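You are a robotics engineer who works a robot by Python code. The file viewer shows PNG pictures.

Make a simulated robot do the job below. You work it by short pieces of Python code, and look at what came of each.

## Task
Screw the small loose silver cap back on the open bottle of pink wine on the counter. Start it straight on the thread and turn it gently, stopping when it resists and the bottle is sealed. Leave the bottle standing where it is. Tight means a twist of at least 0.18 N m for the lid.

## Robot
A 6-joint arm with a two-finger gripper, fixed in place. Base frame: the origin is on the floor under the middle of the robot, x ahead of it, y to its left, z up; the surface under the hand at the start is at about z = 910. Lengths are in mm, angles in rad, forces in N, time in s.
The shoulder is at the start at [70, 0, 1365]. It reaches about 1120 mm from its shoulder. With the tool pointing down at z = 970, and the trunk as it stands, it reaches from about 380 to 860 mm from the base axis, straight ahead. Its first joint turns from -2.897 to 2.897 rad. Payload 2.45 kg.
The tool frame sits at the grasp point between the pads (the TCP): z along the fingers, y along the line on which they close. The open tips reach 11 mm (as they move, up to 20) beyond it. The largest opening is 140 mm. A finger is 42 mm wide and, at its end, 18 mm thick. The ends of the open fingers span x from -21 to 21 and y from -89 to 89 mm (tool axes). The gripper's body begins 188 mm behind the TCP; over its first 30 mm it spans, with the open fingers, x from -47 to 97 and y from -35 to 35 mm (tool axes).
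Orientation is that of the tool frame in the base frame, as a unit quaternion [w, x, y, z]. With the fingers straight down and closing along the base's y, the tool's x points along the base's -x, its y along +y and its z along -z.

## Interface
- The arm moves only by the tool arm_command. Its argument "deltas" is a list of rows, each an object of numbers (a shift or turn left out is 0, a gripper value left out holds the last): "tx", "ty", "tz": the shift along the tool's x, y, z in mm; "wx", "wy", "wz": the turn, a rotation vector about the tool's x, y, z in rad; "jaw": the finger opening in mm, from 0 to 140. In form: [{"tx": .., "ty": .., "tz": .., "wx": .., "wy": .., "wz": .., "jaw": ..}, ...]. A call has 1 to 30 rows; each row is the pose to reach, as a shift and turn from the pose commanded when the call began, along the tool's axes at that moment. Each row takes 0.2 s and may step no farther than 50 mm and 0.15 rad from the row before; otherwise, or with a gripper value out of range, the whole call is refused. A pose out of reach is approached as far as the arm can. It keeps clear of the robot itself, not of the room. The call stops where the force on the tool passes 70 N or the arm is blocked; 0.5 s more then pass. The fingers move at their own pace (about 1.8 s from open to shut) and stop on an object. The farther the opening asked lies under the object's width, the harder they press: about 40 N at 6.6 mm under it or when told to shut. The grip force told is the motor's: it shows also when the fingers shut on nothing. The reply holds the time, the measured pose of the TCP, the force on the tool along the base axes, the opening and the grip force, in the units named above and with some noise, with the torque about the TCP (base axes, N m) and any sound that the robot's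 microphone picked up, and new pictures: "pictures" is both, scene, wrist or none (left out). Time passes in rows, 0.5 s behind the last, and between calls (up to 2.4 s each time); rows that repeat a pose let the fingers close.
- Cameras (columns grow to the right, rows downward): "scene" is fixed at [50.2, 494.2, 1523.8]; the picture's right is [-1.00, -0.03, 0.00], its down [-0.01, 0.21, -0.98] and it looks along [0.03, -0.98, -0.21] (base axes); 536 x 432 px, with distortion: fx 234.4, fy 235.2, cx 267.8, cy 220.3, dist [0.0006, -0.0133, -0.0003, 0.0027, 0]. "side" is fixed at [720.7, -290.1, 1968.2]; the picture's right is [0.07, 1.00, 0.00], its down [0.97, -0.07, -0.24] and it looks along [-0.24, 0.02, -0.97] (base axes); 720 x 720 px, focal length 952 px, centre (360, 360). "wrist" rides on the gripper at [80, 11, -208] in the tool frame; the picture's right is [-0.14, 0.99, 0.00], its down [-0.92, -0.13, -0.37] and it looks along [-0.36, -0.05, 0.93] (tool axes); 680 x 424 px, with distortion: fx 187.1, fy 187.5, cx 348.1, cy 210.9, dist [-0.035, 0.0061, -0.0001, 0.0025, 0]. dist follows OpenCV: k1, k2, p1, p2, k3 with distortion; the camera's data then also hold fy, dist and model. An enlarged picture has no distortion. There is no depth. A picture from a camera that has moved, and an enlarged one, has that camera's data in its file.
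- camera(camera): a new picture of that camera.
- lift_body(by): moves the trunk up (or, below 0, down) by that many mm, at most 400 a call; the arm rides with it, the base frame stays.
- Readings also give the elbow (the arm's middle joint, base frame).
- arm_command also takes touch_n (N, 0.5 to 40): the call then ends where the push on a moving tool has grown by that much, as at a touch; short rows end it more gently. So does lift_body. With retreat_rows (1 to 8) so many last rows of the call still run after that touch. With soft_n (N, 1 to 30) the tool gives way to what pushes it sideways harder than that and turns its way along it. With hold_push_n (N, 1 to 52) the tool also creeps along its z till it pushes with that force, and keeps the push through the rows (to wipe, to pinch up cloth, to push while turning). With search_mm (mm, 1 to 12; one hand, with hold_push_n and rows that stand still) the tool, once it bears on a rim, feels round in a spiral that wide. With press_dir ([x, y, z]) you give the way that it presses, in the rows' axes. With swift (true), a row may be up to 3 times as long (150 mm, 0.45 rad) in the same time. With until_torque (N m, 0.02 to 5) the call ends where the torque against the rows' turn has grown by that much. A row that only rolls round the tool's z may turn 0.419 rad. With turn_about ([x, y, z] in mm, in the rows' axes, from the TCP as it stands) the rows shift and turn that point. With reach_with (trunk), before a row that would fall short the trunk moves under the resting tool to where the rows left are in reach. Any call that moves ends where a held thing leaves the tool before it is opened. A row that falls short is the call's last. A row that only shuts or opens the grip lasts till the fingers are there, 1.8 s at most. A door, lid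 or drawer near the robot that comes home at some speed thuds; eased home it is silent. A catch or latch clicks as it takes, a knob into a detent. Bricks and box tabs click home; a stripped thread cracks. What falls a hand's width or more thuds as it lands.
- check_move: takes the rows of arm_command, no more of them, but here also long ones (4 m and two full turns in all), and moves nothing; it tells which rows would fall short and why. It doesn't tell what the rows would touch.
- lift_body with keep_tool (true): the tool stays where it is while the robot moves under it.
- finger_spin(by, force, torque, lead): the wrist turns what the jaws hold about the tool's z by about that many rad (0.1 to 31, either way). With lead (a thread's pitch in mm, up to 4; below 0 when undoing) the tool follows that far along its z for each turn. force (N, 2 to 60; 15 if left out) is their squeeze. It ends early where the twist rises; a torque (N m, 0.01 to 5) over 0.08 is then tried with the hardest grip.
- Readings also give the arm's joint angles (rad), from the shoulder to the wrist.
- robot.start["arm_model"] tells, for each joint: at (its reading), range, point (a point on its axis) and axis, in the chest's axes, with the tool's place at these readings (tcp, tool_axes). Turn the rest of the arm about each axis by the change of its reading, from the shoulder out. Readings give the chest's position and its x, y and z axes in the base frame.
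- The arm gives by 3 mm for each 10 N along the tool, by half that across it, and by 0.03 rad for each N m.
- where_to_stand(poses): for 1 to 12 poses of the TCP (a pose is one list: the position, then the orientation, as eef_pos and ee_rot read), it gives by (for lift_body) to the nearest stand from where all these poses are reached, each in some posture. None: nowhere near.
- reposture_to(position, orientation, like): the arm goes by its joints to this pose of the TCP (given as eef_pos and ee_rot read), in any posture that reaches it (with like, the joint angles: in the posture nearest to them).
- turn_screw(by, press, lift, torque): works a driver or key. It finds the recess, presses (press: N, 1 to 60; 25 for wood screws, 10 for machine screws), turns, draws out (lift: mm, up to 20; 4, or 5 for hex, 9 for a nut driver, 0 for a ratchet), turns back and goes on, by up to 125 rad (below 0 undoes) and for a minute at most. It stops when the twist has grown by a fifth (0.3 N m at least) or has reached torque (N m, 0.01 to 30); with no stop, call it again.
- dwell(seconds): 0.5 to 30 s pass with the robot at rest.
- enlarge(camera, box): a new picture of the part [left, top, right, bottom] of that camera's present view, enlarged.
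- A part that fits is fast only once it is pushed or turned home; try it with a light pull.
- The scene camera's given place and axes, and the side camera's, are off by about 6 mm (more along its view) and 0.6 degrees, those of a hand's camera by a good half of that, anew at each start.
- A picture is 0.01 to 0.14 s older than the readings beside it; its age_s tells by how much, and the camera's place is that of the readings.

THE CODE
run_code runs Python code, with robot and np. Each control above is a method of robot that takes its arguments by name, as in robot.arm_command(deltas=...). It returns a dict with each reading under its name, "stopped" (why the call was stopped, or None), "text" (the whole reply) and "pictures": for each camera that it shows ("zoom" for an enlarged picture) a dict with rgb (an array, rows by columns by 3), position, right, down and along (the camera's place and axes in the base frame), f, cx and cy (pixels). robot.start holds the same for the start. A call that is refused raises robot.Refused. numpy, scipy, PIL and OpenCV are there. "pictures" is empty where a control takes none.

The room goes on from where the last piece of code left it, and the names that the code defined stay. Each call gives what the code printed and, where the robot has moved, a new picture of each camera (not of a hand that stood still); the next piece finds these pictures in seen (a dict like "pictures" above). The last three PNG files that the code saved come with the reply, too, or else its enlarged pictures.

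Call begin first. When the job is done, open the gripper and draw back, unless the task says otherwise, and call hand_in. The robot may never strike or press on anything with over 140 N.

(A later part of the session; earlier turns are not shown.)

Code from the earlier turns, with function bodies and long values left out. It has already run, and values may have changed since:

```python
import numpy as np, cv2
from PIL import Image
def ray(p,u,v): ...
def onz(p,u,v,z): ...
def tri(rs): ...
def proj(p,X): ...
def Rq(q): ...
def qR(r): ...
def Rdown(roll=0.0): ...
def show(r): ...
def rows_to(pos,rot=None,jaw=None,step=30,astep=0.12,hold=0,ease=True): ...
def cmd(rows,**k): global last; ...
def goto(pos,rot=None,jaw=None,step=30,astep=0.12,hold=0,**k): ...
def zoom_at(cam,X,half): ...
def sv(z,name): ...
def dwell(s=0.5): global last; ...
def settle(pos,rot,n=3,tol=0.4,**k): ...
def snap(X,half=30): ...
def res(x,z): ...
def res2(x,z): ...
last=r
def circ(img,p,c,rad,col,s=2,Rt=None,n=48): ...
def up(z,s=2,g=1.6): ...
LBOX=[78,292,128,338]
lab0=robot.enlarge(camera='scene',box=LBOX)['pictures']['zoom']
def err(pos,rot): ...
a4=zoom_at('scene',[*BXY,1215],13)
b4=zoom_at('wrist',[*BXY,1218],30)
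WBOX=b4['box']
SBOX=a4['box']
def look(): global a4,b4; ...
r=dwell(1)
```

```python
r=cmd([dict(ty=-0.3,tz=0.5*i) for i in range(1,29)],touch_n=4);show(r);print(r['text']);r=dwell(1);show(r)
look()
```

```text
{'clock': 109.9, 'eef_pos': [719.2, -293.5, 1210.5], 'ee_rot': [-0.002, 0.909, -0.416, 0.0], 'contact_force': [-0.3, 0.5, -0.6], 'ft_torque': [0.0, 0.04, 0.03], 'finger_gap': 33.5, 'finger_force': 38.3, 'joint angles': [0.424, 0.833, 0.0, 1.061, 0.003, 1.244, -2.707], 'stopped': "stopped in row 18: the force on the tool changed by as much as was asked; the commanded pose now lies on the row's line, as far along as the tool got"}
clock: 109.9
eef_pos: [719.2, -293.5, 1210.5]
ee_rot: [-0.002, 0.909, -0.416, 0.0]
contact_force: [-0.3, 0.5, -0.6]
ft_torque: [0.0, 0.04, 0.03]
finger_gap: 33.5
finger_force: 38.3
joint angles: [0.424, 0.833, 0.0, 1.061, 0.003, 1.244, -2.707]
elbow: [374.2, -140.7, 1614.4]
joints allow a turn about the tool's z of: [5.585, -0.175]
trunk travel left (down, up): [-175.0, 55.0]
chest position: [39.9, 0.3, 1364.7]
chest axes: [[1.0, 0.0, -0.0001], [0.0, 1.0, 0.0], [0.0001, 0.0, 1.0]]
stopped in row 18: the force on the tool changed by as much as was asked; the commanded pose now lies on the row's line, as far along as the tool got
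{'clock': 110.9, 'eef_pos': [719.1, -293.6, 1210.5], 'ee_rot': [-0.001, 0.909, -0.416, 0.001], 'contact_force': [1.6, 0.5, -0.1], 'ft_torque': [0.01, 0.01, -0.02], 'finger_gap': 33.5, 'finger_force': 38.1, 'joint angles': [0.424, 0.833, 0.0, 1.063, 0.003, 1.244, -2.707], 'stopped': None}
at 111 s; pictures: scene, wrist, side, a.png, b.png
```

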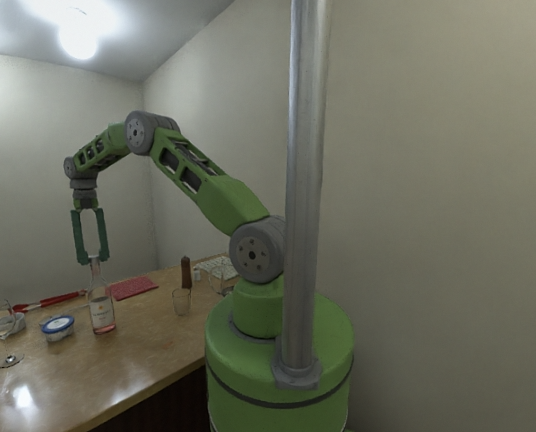

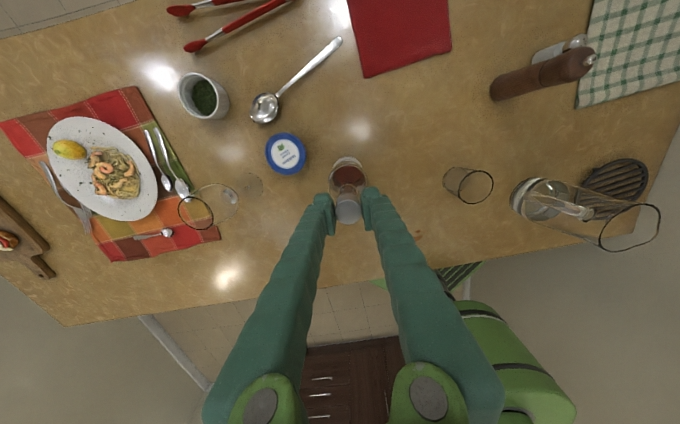

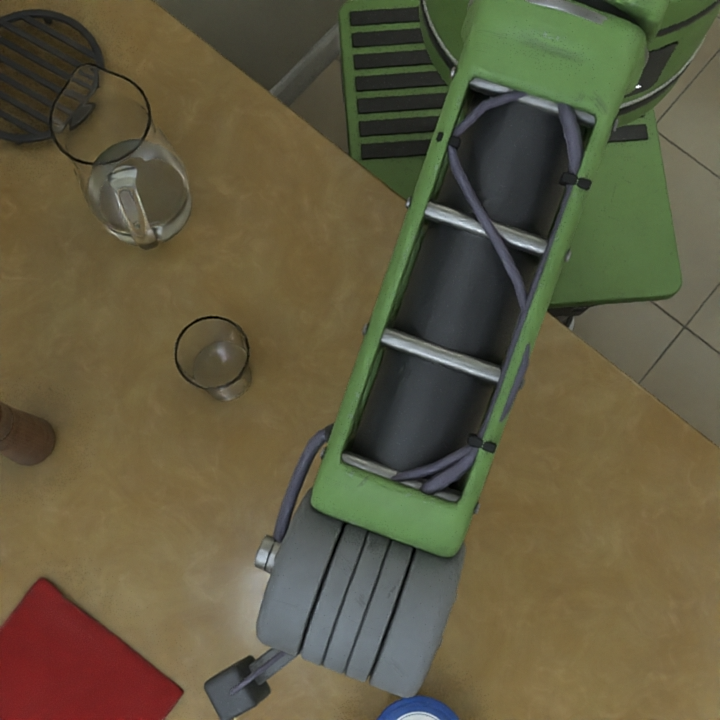

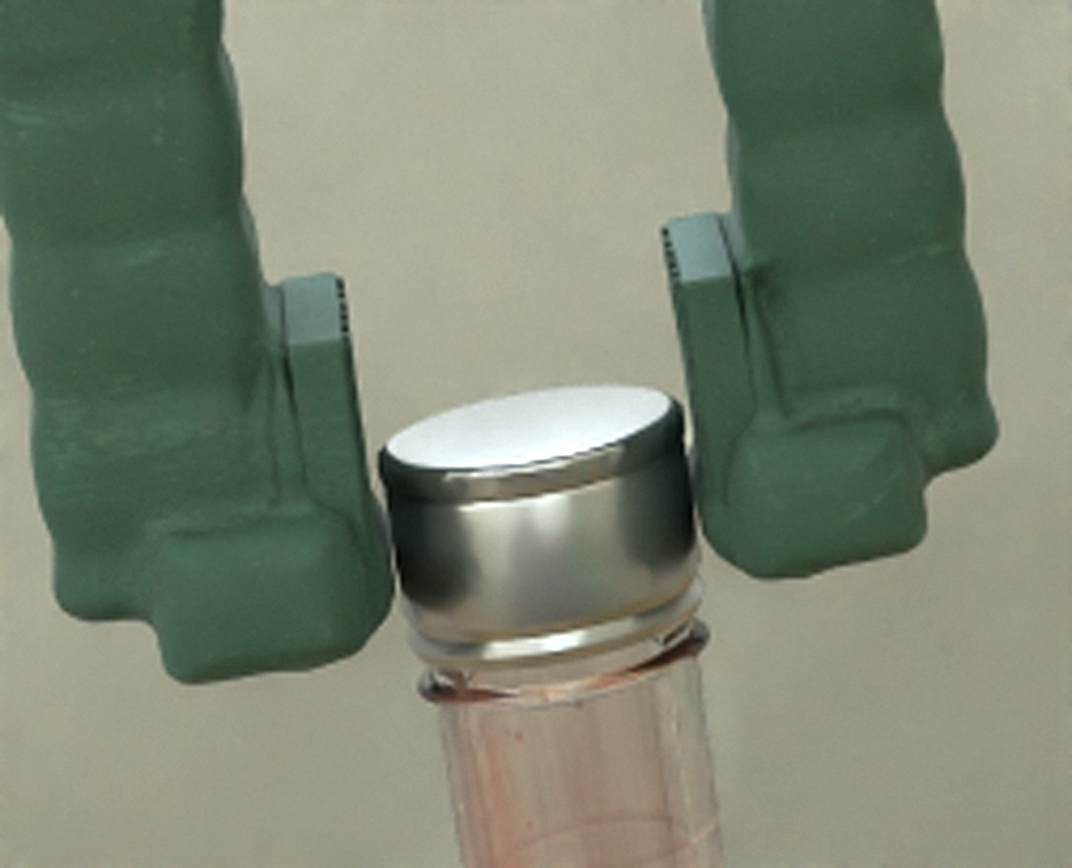

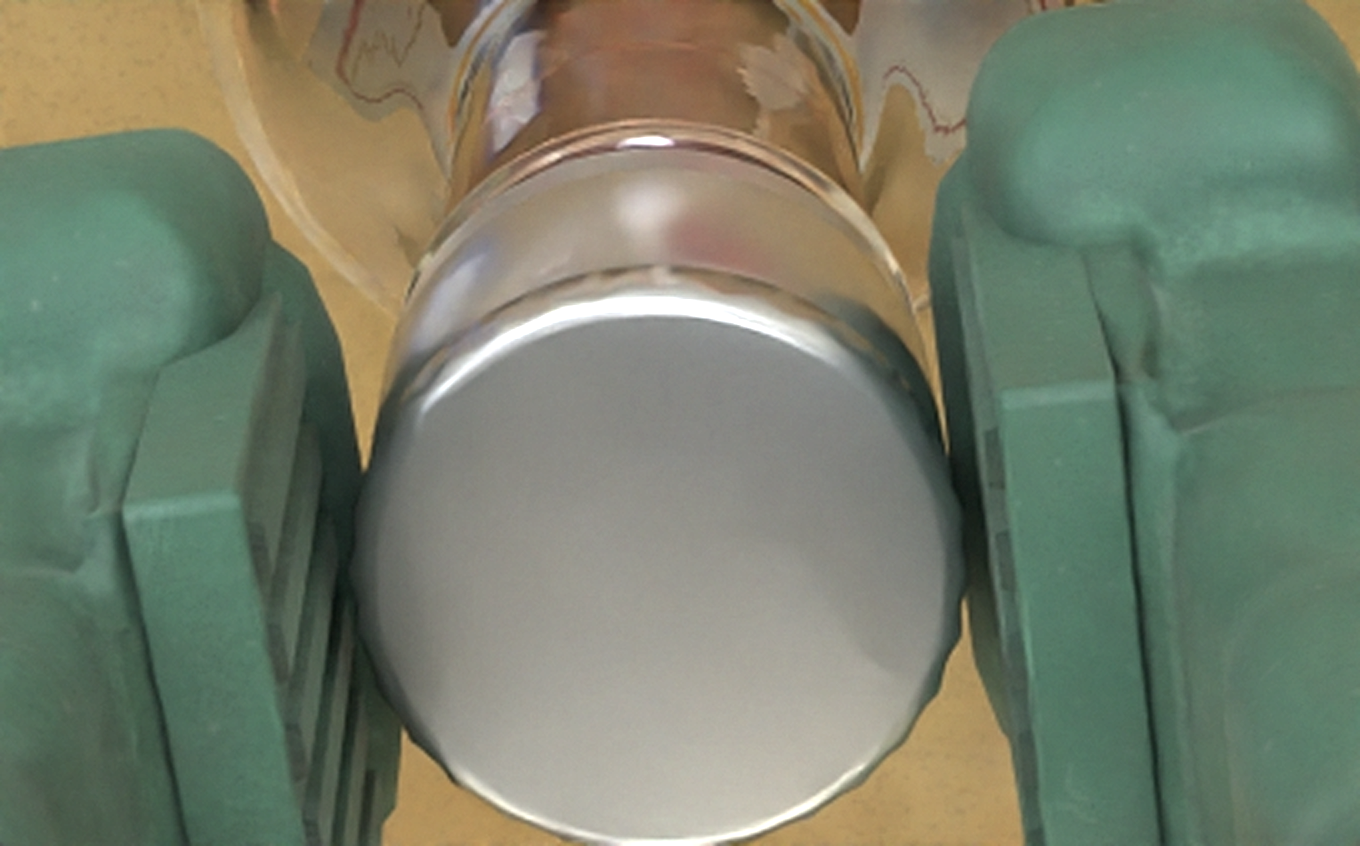

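```python
def roll_now():
    return last['joint angles'][6]+last['joint angles'][0]
def label():
    l=robot.enlarge(camera='scene',box=LBOX)['pictures']['zoom']
    Image.fromarray(np.hstack([lab0['rgb'],l['rgb']])).save('lab.png');return l
def brief(r):
    print('t',r['clock'],'p',r['eef_pos'],'roll %.3f'%roll_now(),'F',r['contact_force'],'T',r['ft_torque'],'gap',r['finger_gap'],r['finger_force'],'|',r['stopped'], [l for l in r['text'].split('\n') if any(w in l.lower() for w in('sound','heard','click','crack','thud'))])
r=cmd([dict()]*6,hold_push_n=8);brief(r);print(r['text'])
for k in range(3):
    r=cmd([dict(wz=0.07*i) for i in range(1,8)],hold_push_n=8,until_torque=0.12);brief(r)
    if r['stopped']: break
print(r['text'])
look();l=label()
```

```text
t 112.2 p [719.5, -294.0, 1210.5] roll -2.283 F [0.2, 1.6, 7.8] T [0.01, 0.07, -0.01] gap 33.5 38.3 | None []
clock: 112.2
eef_pos: [719.5, -294.0, 1210.5]
ee_rot: [-0.001, 0.909, -0.416, 0.002]
contact_force: [0.2, 1.6, 7.8]
mean force: [0.19, 1.12, 7.0]
ft_torque: [0.01, 0.07, -0.01]
finger_gap: 33.5
finger_force: 38.3
joint angles: [0.424, 0.836, 0.0, 1.058, 0.003, 1.246, -2.707]
elbow: [377.3, -137.8, 1613.4]
joints allow a turn about the tool's z of: [5.585, -0.175]
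trunk travel left (down, up): [-175.0, 55.0]
chest position: [39.5, 0.6, 1364.7]
chest axes: [[1.0, 0.0, 0.0004], [0.0, 1.0, -0.0003], [-0.0004, 0.0003, 1.0]]
t 114.0 p [719.2, -293.6, 1210.2] roll -1.798 F [1.0, 0.3, 6.9] T [0.02, 0.04, 0.04] gap 33.5 38.0 | None []
t 115.8 p [720.7, -292.1, 1210.3] roll -1.299 F [1.5, 0.4, 6.6] T [0.09, 0.04, 0.06] gap 33.5 38.0 | None []
t 117.7 p [720.9, -292.2, 1210.0] roll -0.812 F [1.4, 0.4, 6.6] T [-0.01, -0.04, 0.05] gap 33.5 38.4 | None []
clock: 117.7
eef_pos: [720.9, -292.2, 1210.0]
ee_rot: [0.004, -0.394, 0.919, -0.002]
contact_force: [1.4, 0.4, 6.6]
ft_torque: [-0.01, -0.04, 0.05]
finger_gap: 33.5
finger_force: 38.4
joint angles: [0.424, 0.833, 0.0, 1.068, 0.005, 1.236, -1.236]
elbow: [375.7, -137.9, 1613.2]
joints allow a turn about the tool's z of: [4.189, -1.745]
trunk travel left (down, up): [-175.0, 55.0]
chest position: [39.3, 0.6, 1364.7]
chest axes: [[1.0, 0.0, 0.0006], [0.0, 1.0, -0.0002], [-0.0006, 0.0002, 1.0]]
at 118 s; pictures: scene, wrist, side, a.png, b.png, lab.png
```

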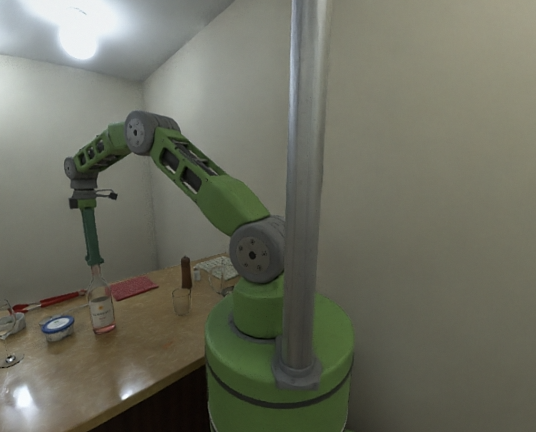

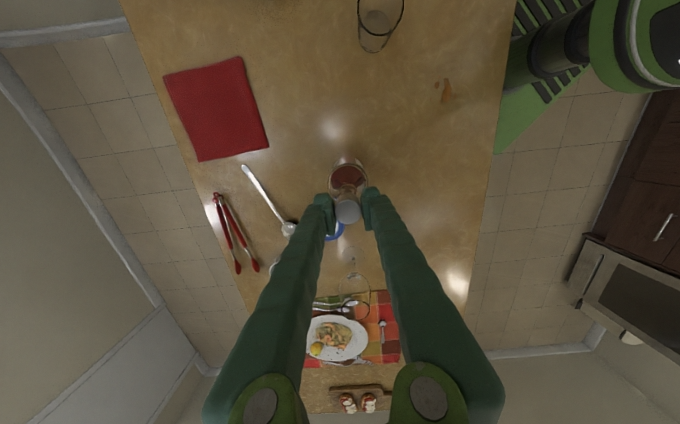

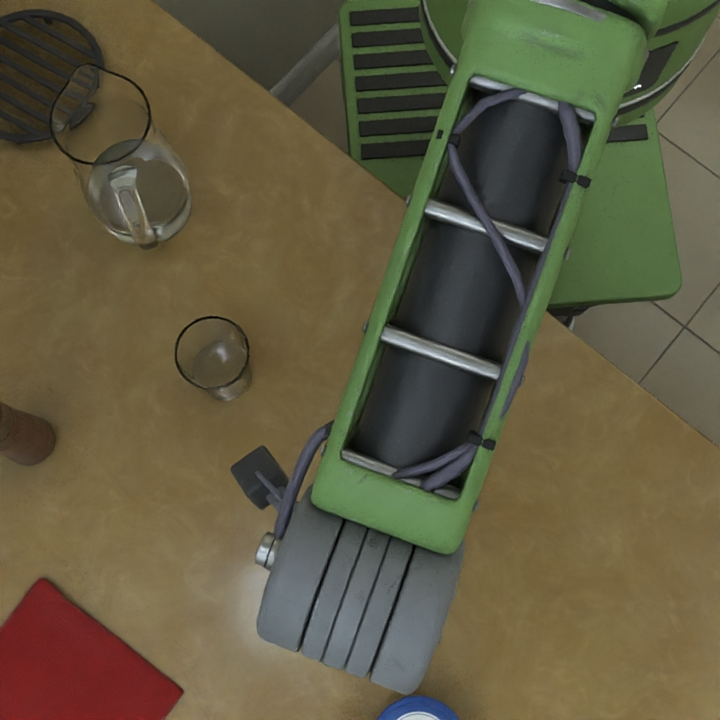

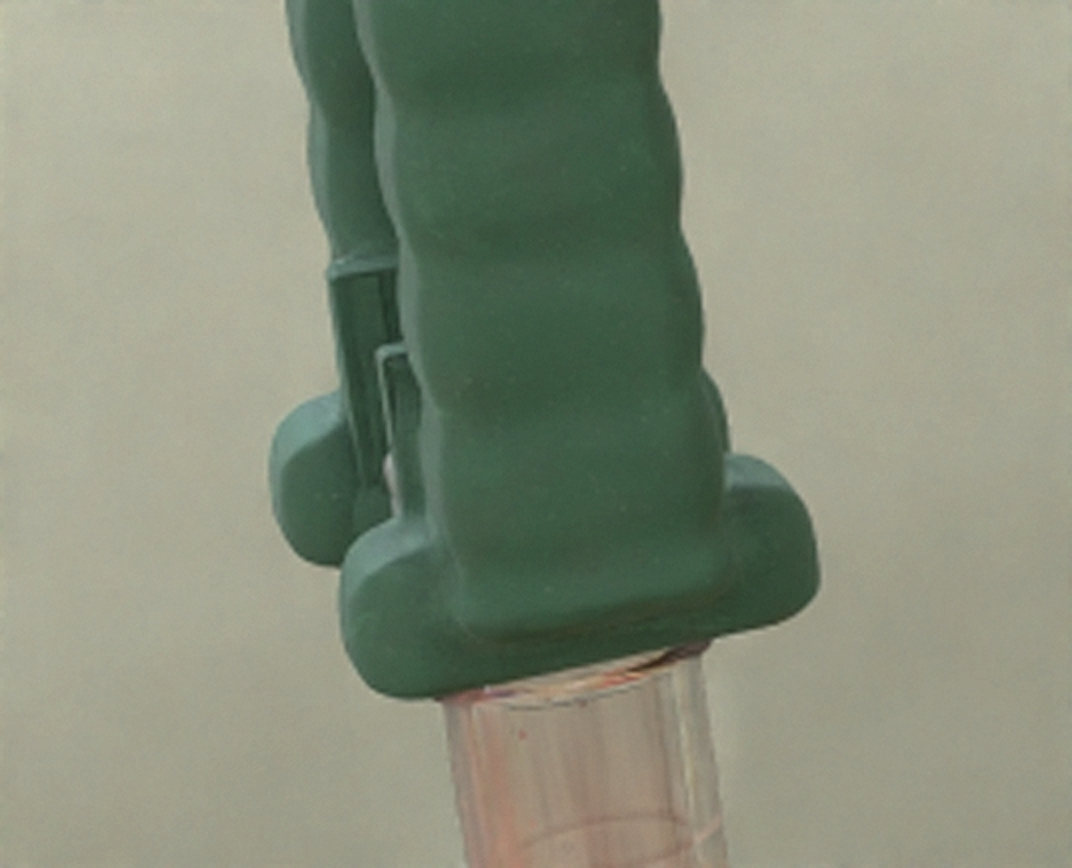

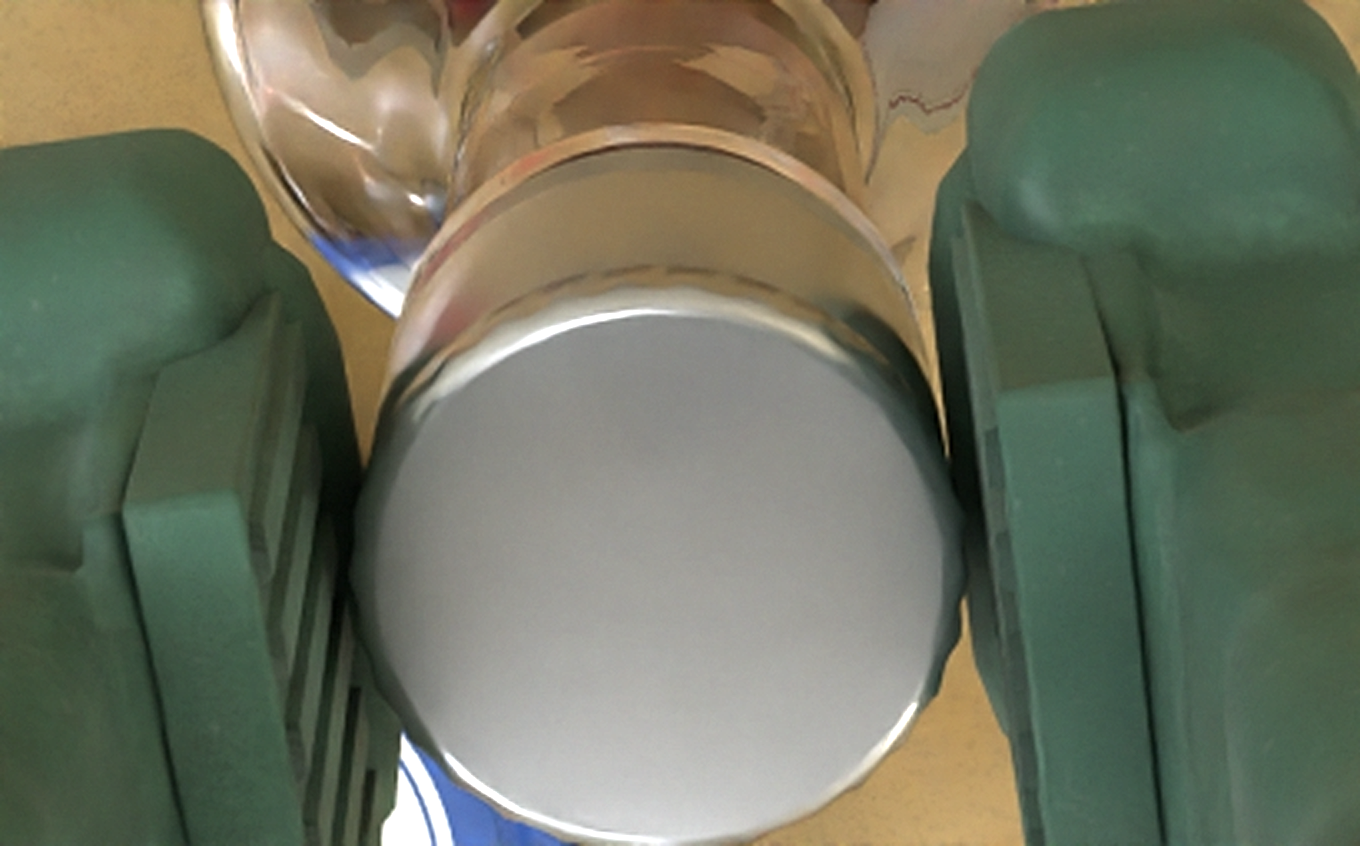

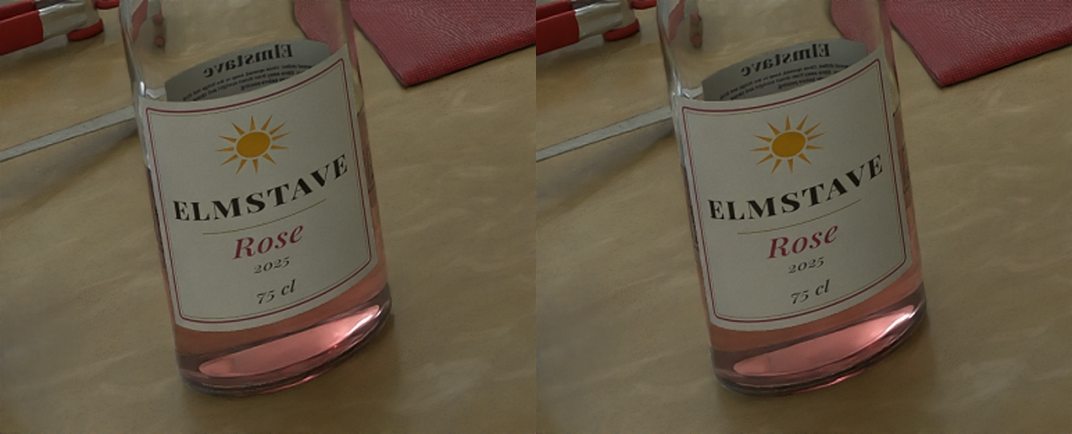

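```python
def sun(l):
    im=l['rgb'].astype(float)[90:200,130:380]
    m=((im[...,0]-im[...,2])>75)&(im[...,1]>0.55*im[...,0])&(im[...,2]<45)
    m=cv2.erode(m.astype(np.uint8),np.ones((5,5),np.uint8))
    ys,xs=np.nonzero(m);return np.array([xs.mean()+130,ys.mean()+90])
s0=sun(lab0);print(s0,sun(l))
def turned():
    l=label();d=sun(l)-s0;return np.degrees(np.arcsin(np.clip(-d[0]/106,-1,1)))
for k in range(4):
    r=cmd([dict(wz=0.057*i) for i in range(1,8)],hold_push_n=12,until_torque=0.12);brief(r)
    tn=turned();print('   bottle turned deg %.1f'%tn)
    if r['stopped'] or abs(tn)>3 or r['ft_torque'][2]>0.14: break
look();l=label()
```

```text
[252.87277354 144.26208651] [252.05974026 144.05974026]
t 119.6 p [720.3, -293.0, 1210.4] roll -0.414 F [1.3, 0.2, 12.2] T [0.07, -0.07, 0.0] gap 33.5 37.8 | None []
   bottle turned deg 0.6
t 121.4 p [720.5, -293.0, 1210.2] roll -0.012 F [1.9, 1.2, 11.6] T [0.02, -0.05, 0.03] gap 33.5 37.7 | None []
   bottle turned deg 0.8
t 123.3 p [720.9, -295.0, 1208.9] roll 0.384 F [1.8, -0.7, 9.1] T [-0.11, -0.07, 0.02] gap 33.5 38.5 | None []
   bottle turned deg 0.7
t 125.2 p [720.7, -294.2, 1209.3] roll 0.780 F [1.4, -0.1, 12.5] T [-0.03, 0.11, 0.06] gap 33.5 38.1 | None []
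   bottle turned deg 1.3
at 125 s; pictures: scene, wrist, side, a.png, b.png, lab.png
```

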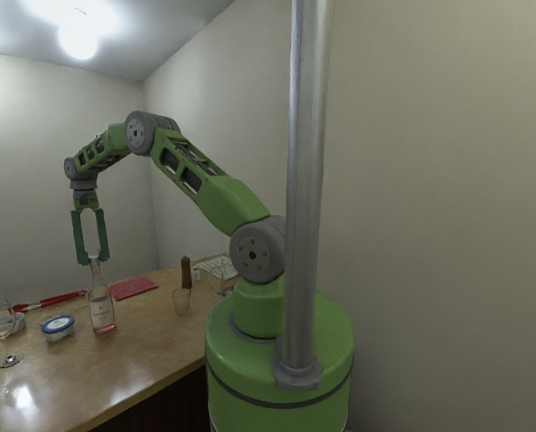

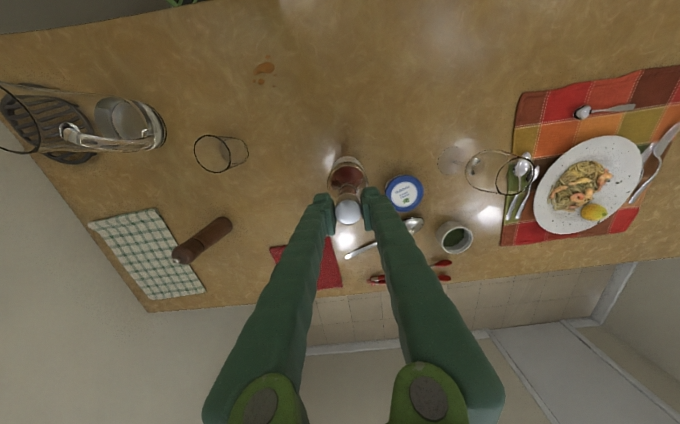

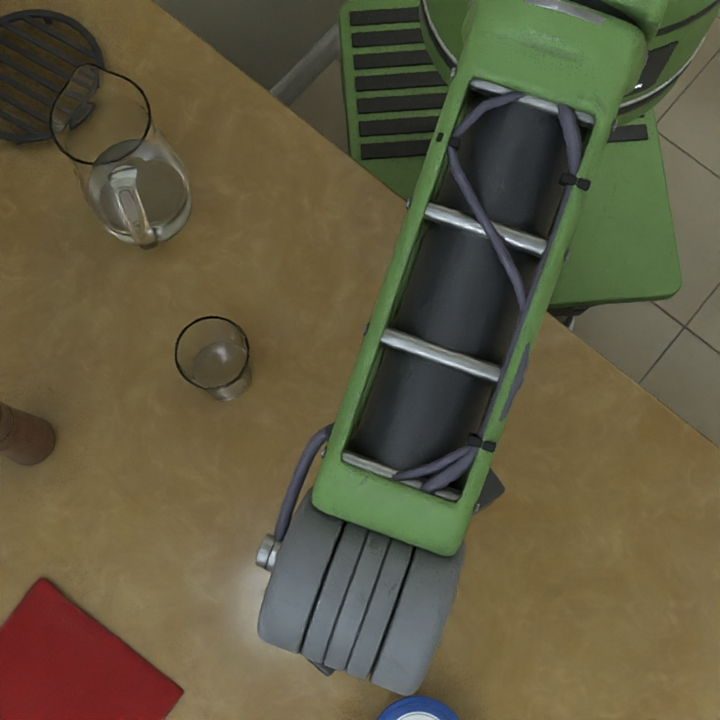

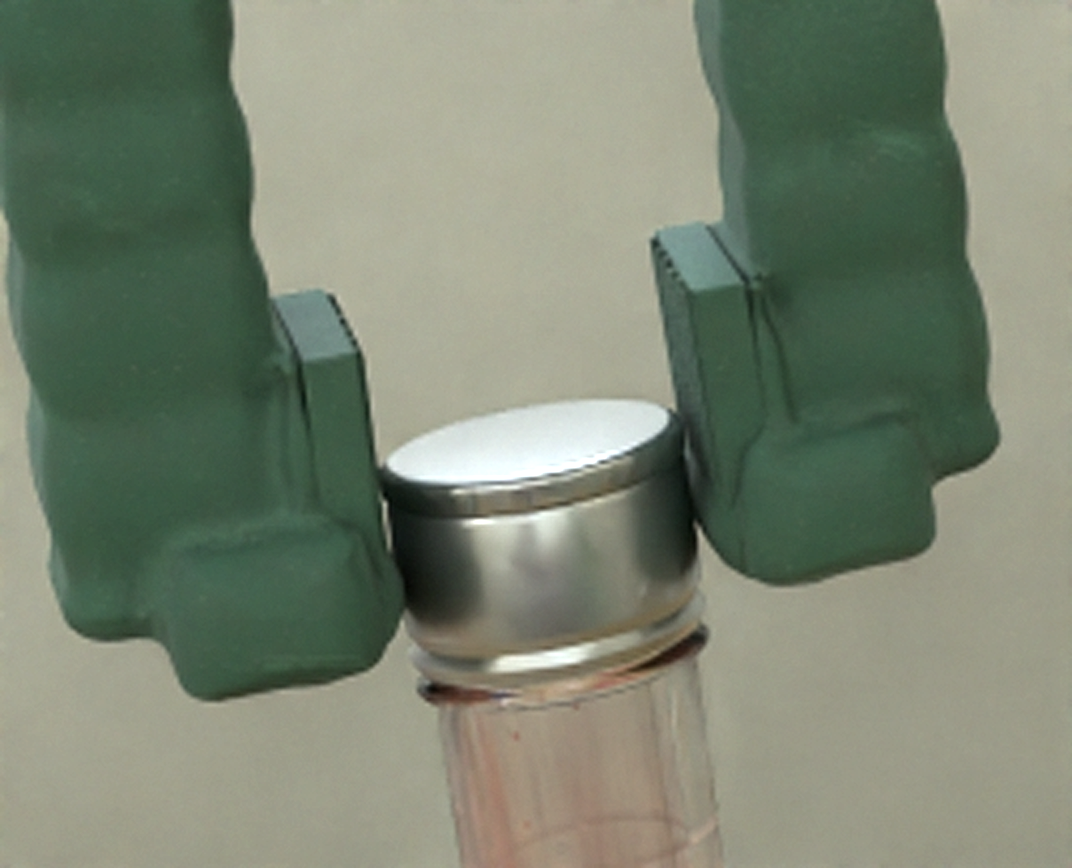

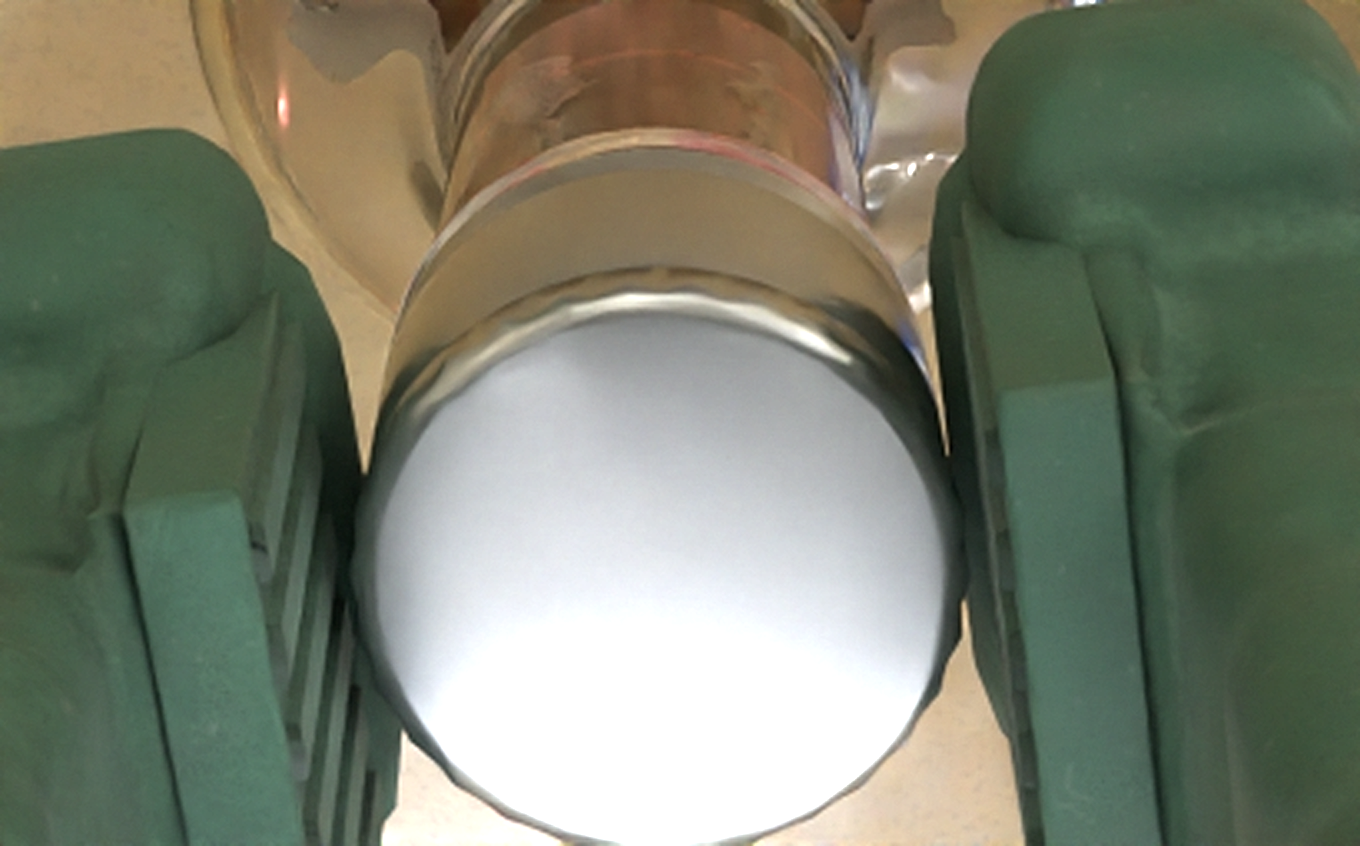

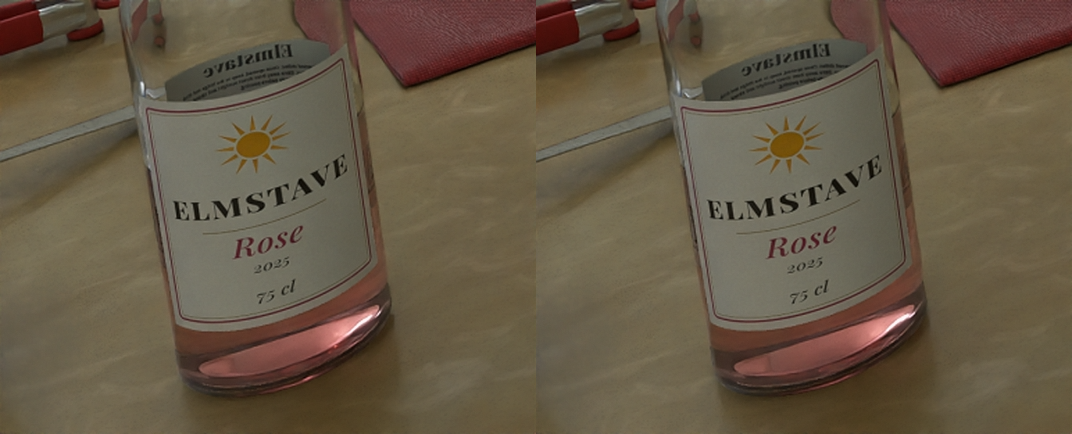

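```python
for k in range(8):
    if last['joint angles'][6]>2.55: print('wrist near its end');break
    r=cmd([dict(wz=0.04*i) for i in range(1,8)],hold_push_n=18,until_torque=0.12);brief(r)
    tn=turned();print('   bottle turned deg %.1f'%tn)
    if r['stopped'] or abs(tn)>4 or r['ft_torque'][2]>0.13: break
print(r['text'])
look();l=label()
```

```text
t 127.0 p [721.0, -294.4, 1209.1] roll 1.068 F [2.7, 0.2, 18.3] T [-0.06, 0.05, 0.03] gap 33.5 38.1 | None []
   bottle turned deg 1.4
t 128.9 p [721.0, -294.4, 1208.8] roll 1.340 F [1.7, 0.4, 18.5] T [-0.05, 0.02, 0.03] gap 33.5 38.6 | None []
   bottle turned deg 1.8
t 130.7 p [720.2, -292.9, 1208.7] roll 1.623 F [1.7, -1.6, 17.6] T [0.07, -0.03, 0.03] gap 33.5 37.7 | None []
   bottle turned deg 1.8
t 132.4 p [720.0, -293.3, 1208.5] roll 1.901 F [2.1, 0.4, 17.7] T [-0.01, -0.04, 0.02] gap 33.5 38.2 | None []
   bottle turned deg 1.8
t 134.4 p [720.0, -293.2, 1208.3] roll 2.116 F [-1.8, -0.3, 2.6] T [-0.03, 0.07, 0.02] gap 33.5 38.1 | stopped in row 6: the torque grew by the amount asked; the commanded pose is now the measured one []
   bottle turned deg 1.7
clock: 134.4
eef_pos: [720.0, -293.2, 1208.3]
ee_rot: [0.001, 0.871, 0.49, 0.006]
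contact_force: [-1.8, -0.3, 2.6]
ft_torque: [-0.03, 0.07, 0.02]
finger_gap: 33.5
finger_force: 38.1
joint angles: [0.428, 0.834, 0.0, 1.068, 0.007, 1.23, 1.688]
elbow: [375.3, -137.3, 1613.1]
joints allow a turn about the tool's z of: [1.222, -4.712]
trunk travel left (down, up): [-175.0, 55.0]
chest position: [40.5, 0.3, 1365.0]
chest axes: [[1.0, 0.0, 0.0004], [0.0, 1.0, -0.0002], [-0.0004, 0.0002, 1.0]]
stopped in row 6: the torque grew by the amount asked; the commanded pose is now the measured one
at 134 s; pictures: scene, wrist, side, a.png, b.png, lab.png
```

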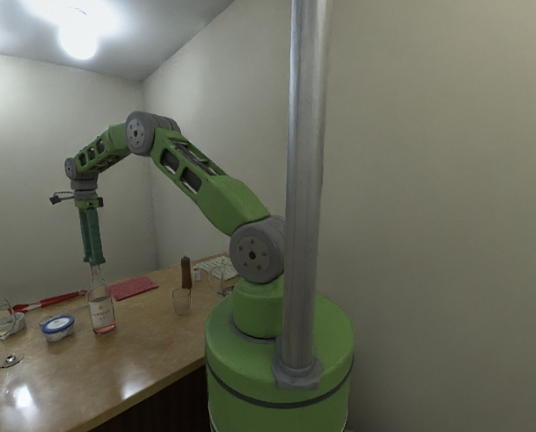

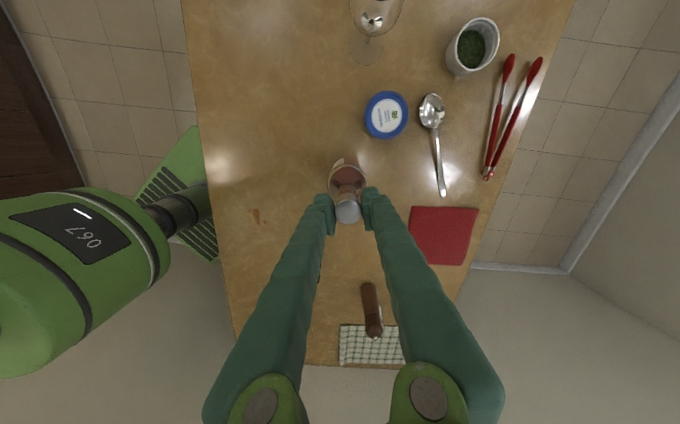

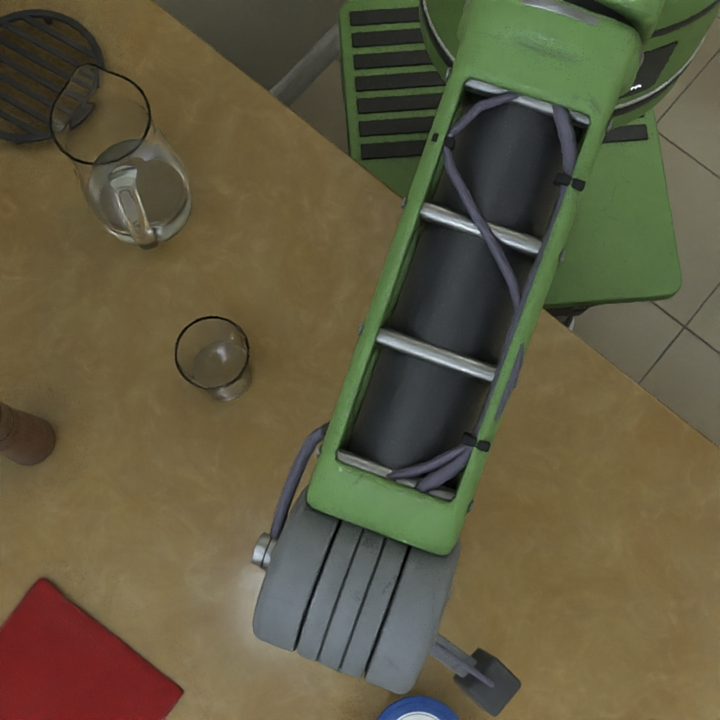

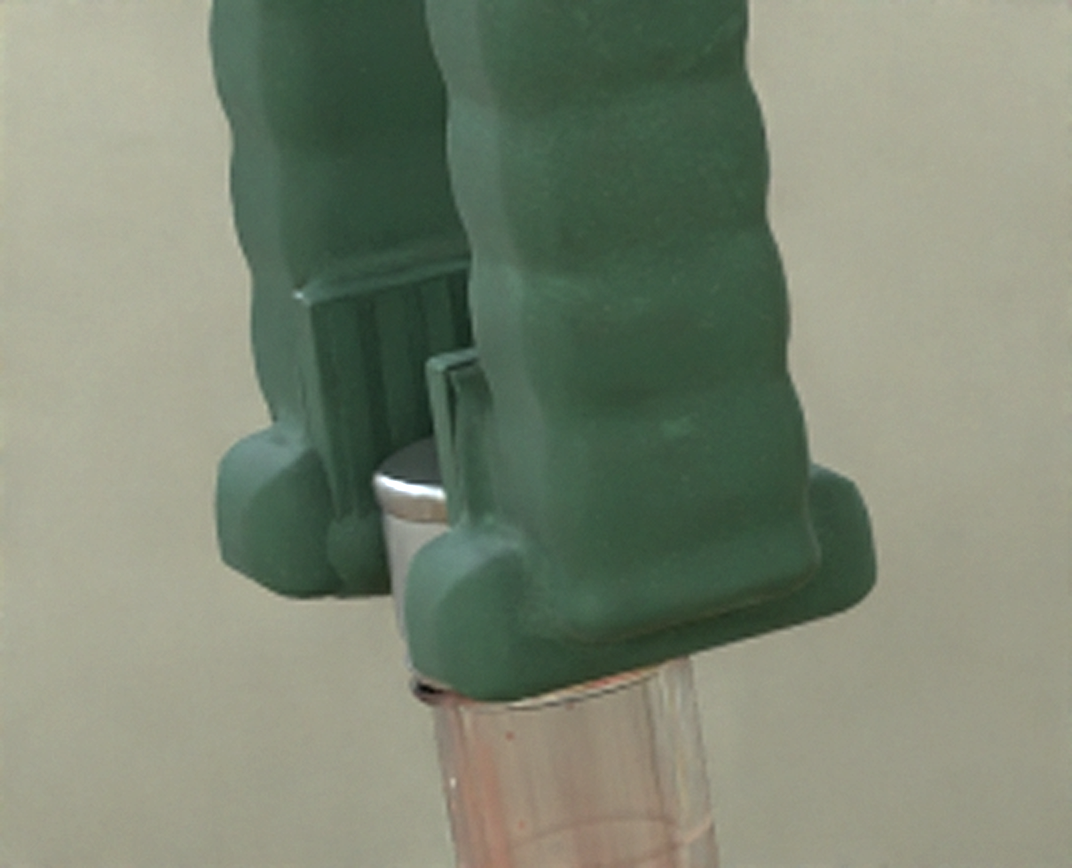

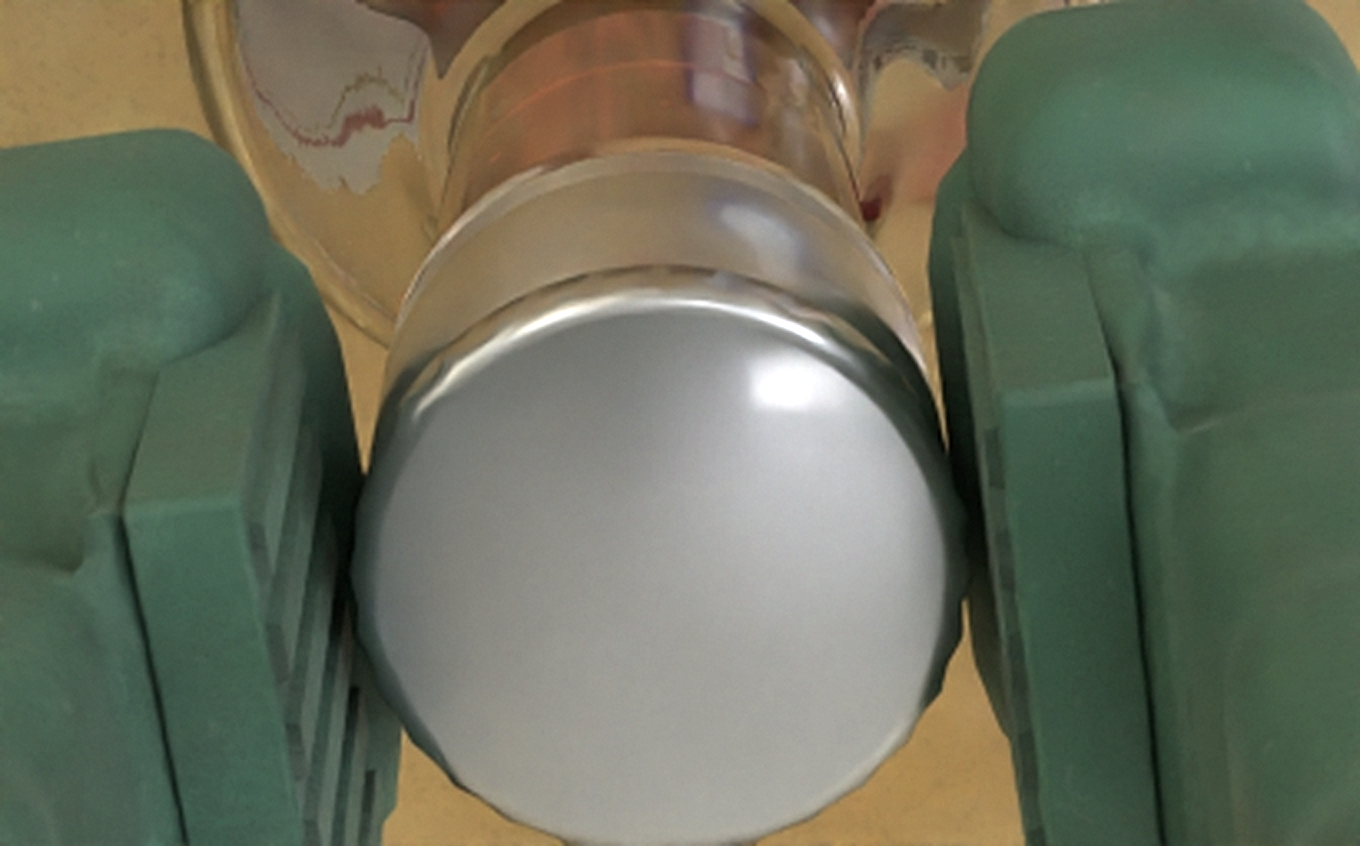

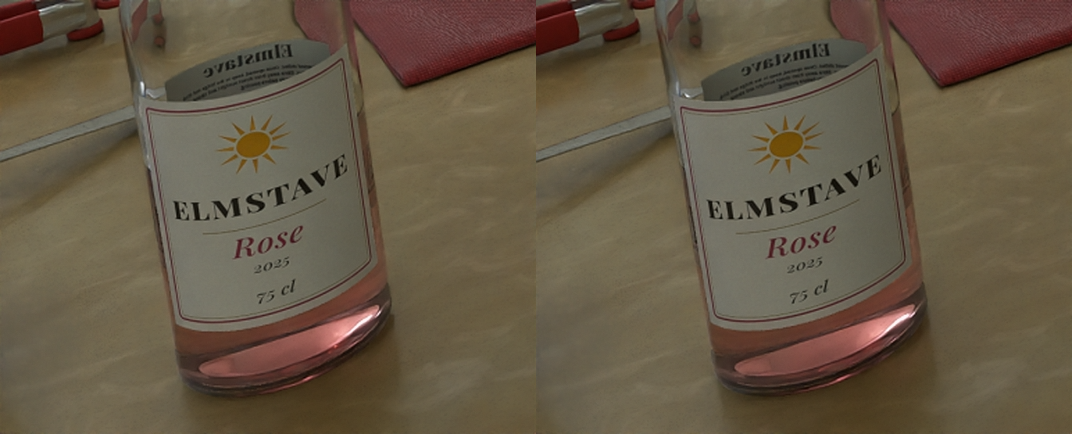

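```python
r=cmd([dict()]*8,hold_push_n=22);brief(r)
log=[]
for k in range(16):
    r=cmd([dict(wz=0.003),dict(wz=0.006),dict(wz=0.006),dict(wz=0.006)],hold_push_n=22);brief(r)
    log.append((roll_now(),r['ft_torque'][2]))
    tn=turned();print('   bottle turned deg %.1f'%tn)
    if r['stopped'] or abs(tn)>6 or r['ft_torque'][2]>0.24: break
print(r['text'])
```

```text
t 136.2 p [720.2, -293.3, 1208.3] roll 2.114 F [-2.3, 0.9, 23.5] T [0.08, 0.17, 0.0] gap 33.5 37.9 | None []
t 137.2 p [720.3, -293.3, 1208.3] roll 2.119 F [-3.4, 0.6, 22.8] T [0.1, 0.19, 0.15] gap 33.5 38.7 | None []
   bottle turned deg 2.0
t 138.2 p [720.3, -293.2, 1208.2] roll 2.121 F [-3.8, 1.4, 22.2] T [0.11, 0.2, 0.09] gap 33.5 38.3 | None []
   bottle turned deg 2.1
t 139.2 p [720.3, -293.2, 1208.2] roll 2.126 F [-2.6, 0.1, 21.2] T [0.1, 0.03, 0.15] gap 33.5 38.3 | None []
   bottle turned deg 2.4
t 140.2 p [720.3, -294.2, 1207.3] roll 2.133 F [-2.4, 2.0, 22.2] T [0.11, 0.04, 0.11] gap 33.5 38.7 | None []
   bottle turned deg 2.9
t 141.3 p [720.3, -293.9, 1207.3] roll 2.137 F [-2.0, 2.4, 20.3] T [0.06, 0.06, 0.08] gap 33.5 38.5 | None []
   bottle turned deg 3.1
t 142.3 p [720.3, -293.8, 1207.3] roll 2.145 F [-3.2, 1.8, 23.7] T [0.09, 0.15, 0.11] gap 33.5 38.4 | None []
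   bottle turned deg 3.5
t 143.3 p [720.4, -294.0, 1207.3] roll 2.151 F [-1.9, 2.4, 22.7] T [0.11, 0.06, 0.15] gap 33.5 38.6 | None []
   bottle turned deg 3.6
t 144.3 p [720.4, -293.7, 1207.3] roll 2.156 F [-3.0, 1.4, 22.8] T [0.1, 0.0, 0.11] gap 33.5 38.3 | None []
   bottle turned deg 4.0
t 145.3 p [720.5, -293.7, 1207.2] roll 2.161 F [-2.2, 0.9, 22.4] T [0.08, 0.0, 0.16] gap 33.5 38.1 | None []
   bottle turned deg 4.4
t 146.3 p [720.6, -293.9, 1207.2] roll 2.168 F [-2.0, 2.8, 22.2] T [0.05, 0.04, 0.13] gap 33.5 38.6 | None []
   bottle turned deg 4.7
t 147.4 p [720.7, -293.7, 1207.2] roll 2.175 F [-2.0, 2.2, 22.1] T [0.12, -0.01, 0.13] gap 33.5 38.2 | None []
   bottle turned deg 5.3
t 148.5 p [721.0, -291.7, 1207.3] roll 2.180 F [-1.8, 0.9, 21.2] T [0.08, 0.01, 0.13] gap 33.5 38.3 | None []
   bottle turned deg 5.8
t 149.5 p [721.1, -291.7, 1207.3] roll 2.185 F [-2.2, 2.1, 22.6] T [0.09, -0.02, 0.12] gap 33.5 38.6 | None []
   bottle turned deg 6.4
clock: 149.5
eef_pos: [721.1, -291.7, 1207.3]
ee_rot: [0.003, 0.888, 0.459, 0.007]
contact_force: [-2.2, 2.1, 22.6]
mean force: [-1.34, 2.23, 22.33]
ft_torque: [0.09, -0.02, 0.12]
finger_gap: 33.5
finger_force: 38.6
joint angles: [0.426, 0.84, 0.0, 1.063, 0.009, 1.227, 1.759]
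elbow: [374.5, -139.7, 1614.2]
joints allow a turn about the tool's z of: [1.222, -4.712]
trunk travel left (down, up): [-175.0, 55.0]
chest position: [37.8, 1.2, 1365.9]
chest axes: [[1.0, 0.0, 0.0015], [0.0, 1.0, -0.0007], [-0.0015, 0.0007, 1.0]]
at 150 s; pictures: scene, wrist, side, lab.png
```

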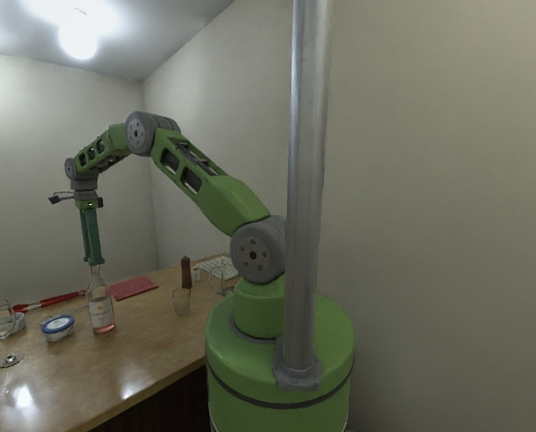

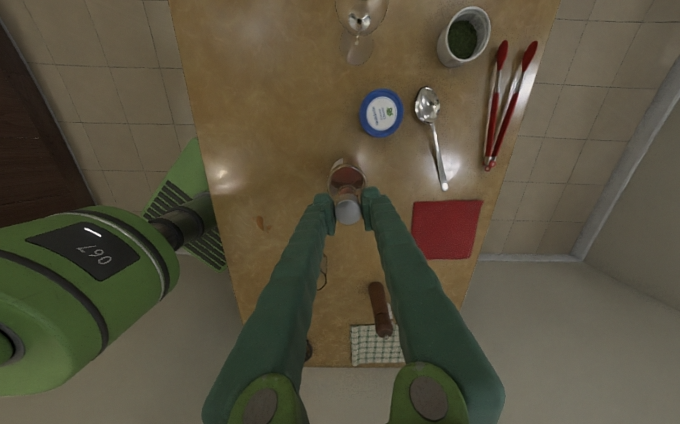

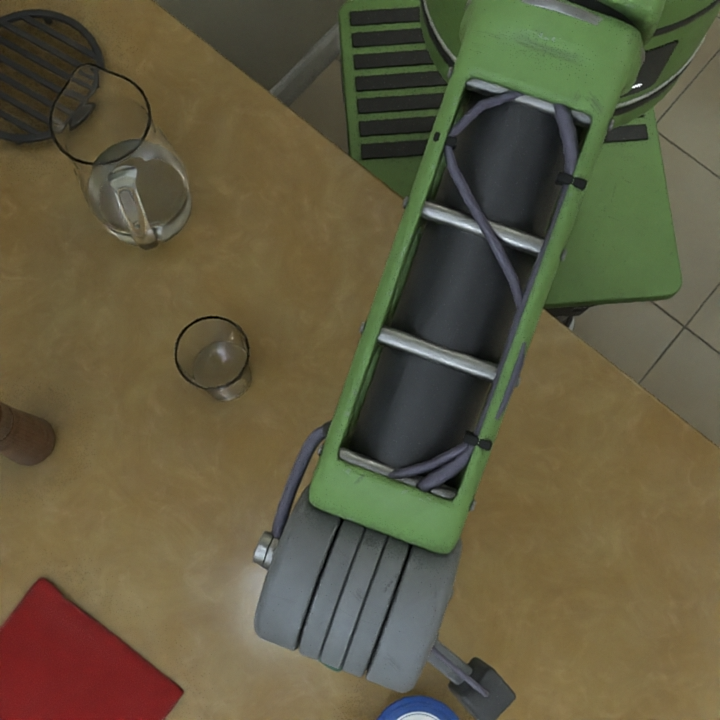

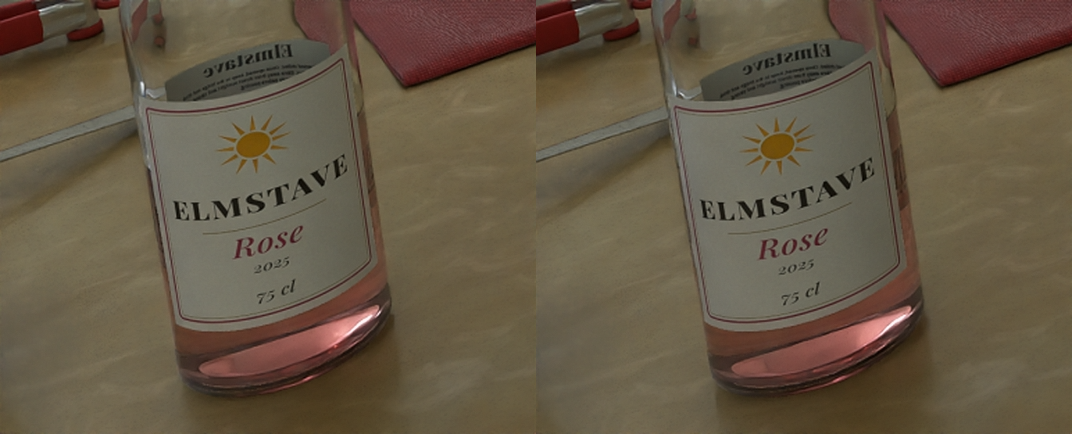

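```python
def hold(push,n=6,**row):
    r=cmd([dict(row)]*n,hold_push_n=push);return r
def center(push,iters=10,tol=0.6,gain=0.15):
    for i in range(iters):
        F=np.array(last.get('mean force',last['contact_force']),float);F[2]=0
        if np.linalg.norm(F)<tol and i>0: break
        d=Rq(last['ee_rot']).inv().apply(F*gain)
        r=hold(push,6,tx=float(d[0]),ty=float(d[1]))
        print('  p',r['eef_pos'],'q',r['ee_rot'],'mF',r.get('mean force'),'T',r['ft_torque'],r['stopped'])
        if r['stopped']: break
r=hold(22,6,wz=-0.004);brief(r);print(r.get('mean force'))
center(22,iters=8)
print('bottle turned %.1f'%turned())
look();l=label()
```

```text
t 151.2 p [721.1, -291.6, 1207.3] roll 2.191 F [-1.6, 2.1, 23.2] T [0.09, 0.04, 0.06] gap 33.5 37.7 | None []
[-1.91, 2.29, 22.13]
  p [721.0, -291.6, 1207.3] q [0.003, 0.89, 0.457, 0.007] mF [-1.24, 2.38, 21.74] T [0.09, 0.03, 0.02] None
  p [720.8, -293.0, 1207.4] q [0.004, 0.889, 0.458, 0.008] mF [-1.51, 1.36, 21.88] T [0.02, 0.03, 0.04] None
  p [720.6, -293.0, 1207.4] q [0.004, 0.889, 0.458, 0.008] mF [-0.37, 1.0, 21.67] T [0.04, -0.01, 0.03] None
  p [720.6, -293.0, 1207.4] q [0.004, 0.889, 0.458, 0.008] mF [-0.7, 1.16, 21.78] T [0.06, 0.03, 0.0] None
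  p [720.6, -293.0, 1207.4] q [0.004, 0.889, 0.458, 0.008] mF [-0.28, 1.08, 21.91] T [0.04, -0.03, 0.04] None
  p [720.6, -293.0, 1207.4] q [0.004, 0.889, 0.457, 0.007] mF [-0.48, 0.67, 21.75] T [0.09, 0.01, 0.01] None
  p [720.6, -293.0, 1207.4] q [0.004, 0.889, 0.457, 0.007] mF [0.01, 0.86, 21.72] T [0.05, 0.03, 0.04] None
  p [720.6, -293.1, 1207.4] q [0.004, 0.889, 0.457, 0.007] mF [-0.38, 0.92, 21.76] T [0.01, 0.02, 0.0] None
bottle turned 6.9
at 162 s; pictures: scene, wrist, side, a.png, b.png, lab.png
```

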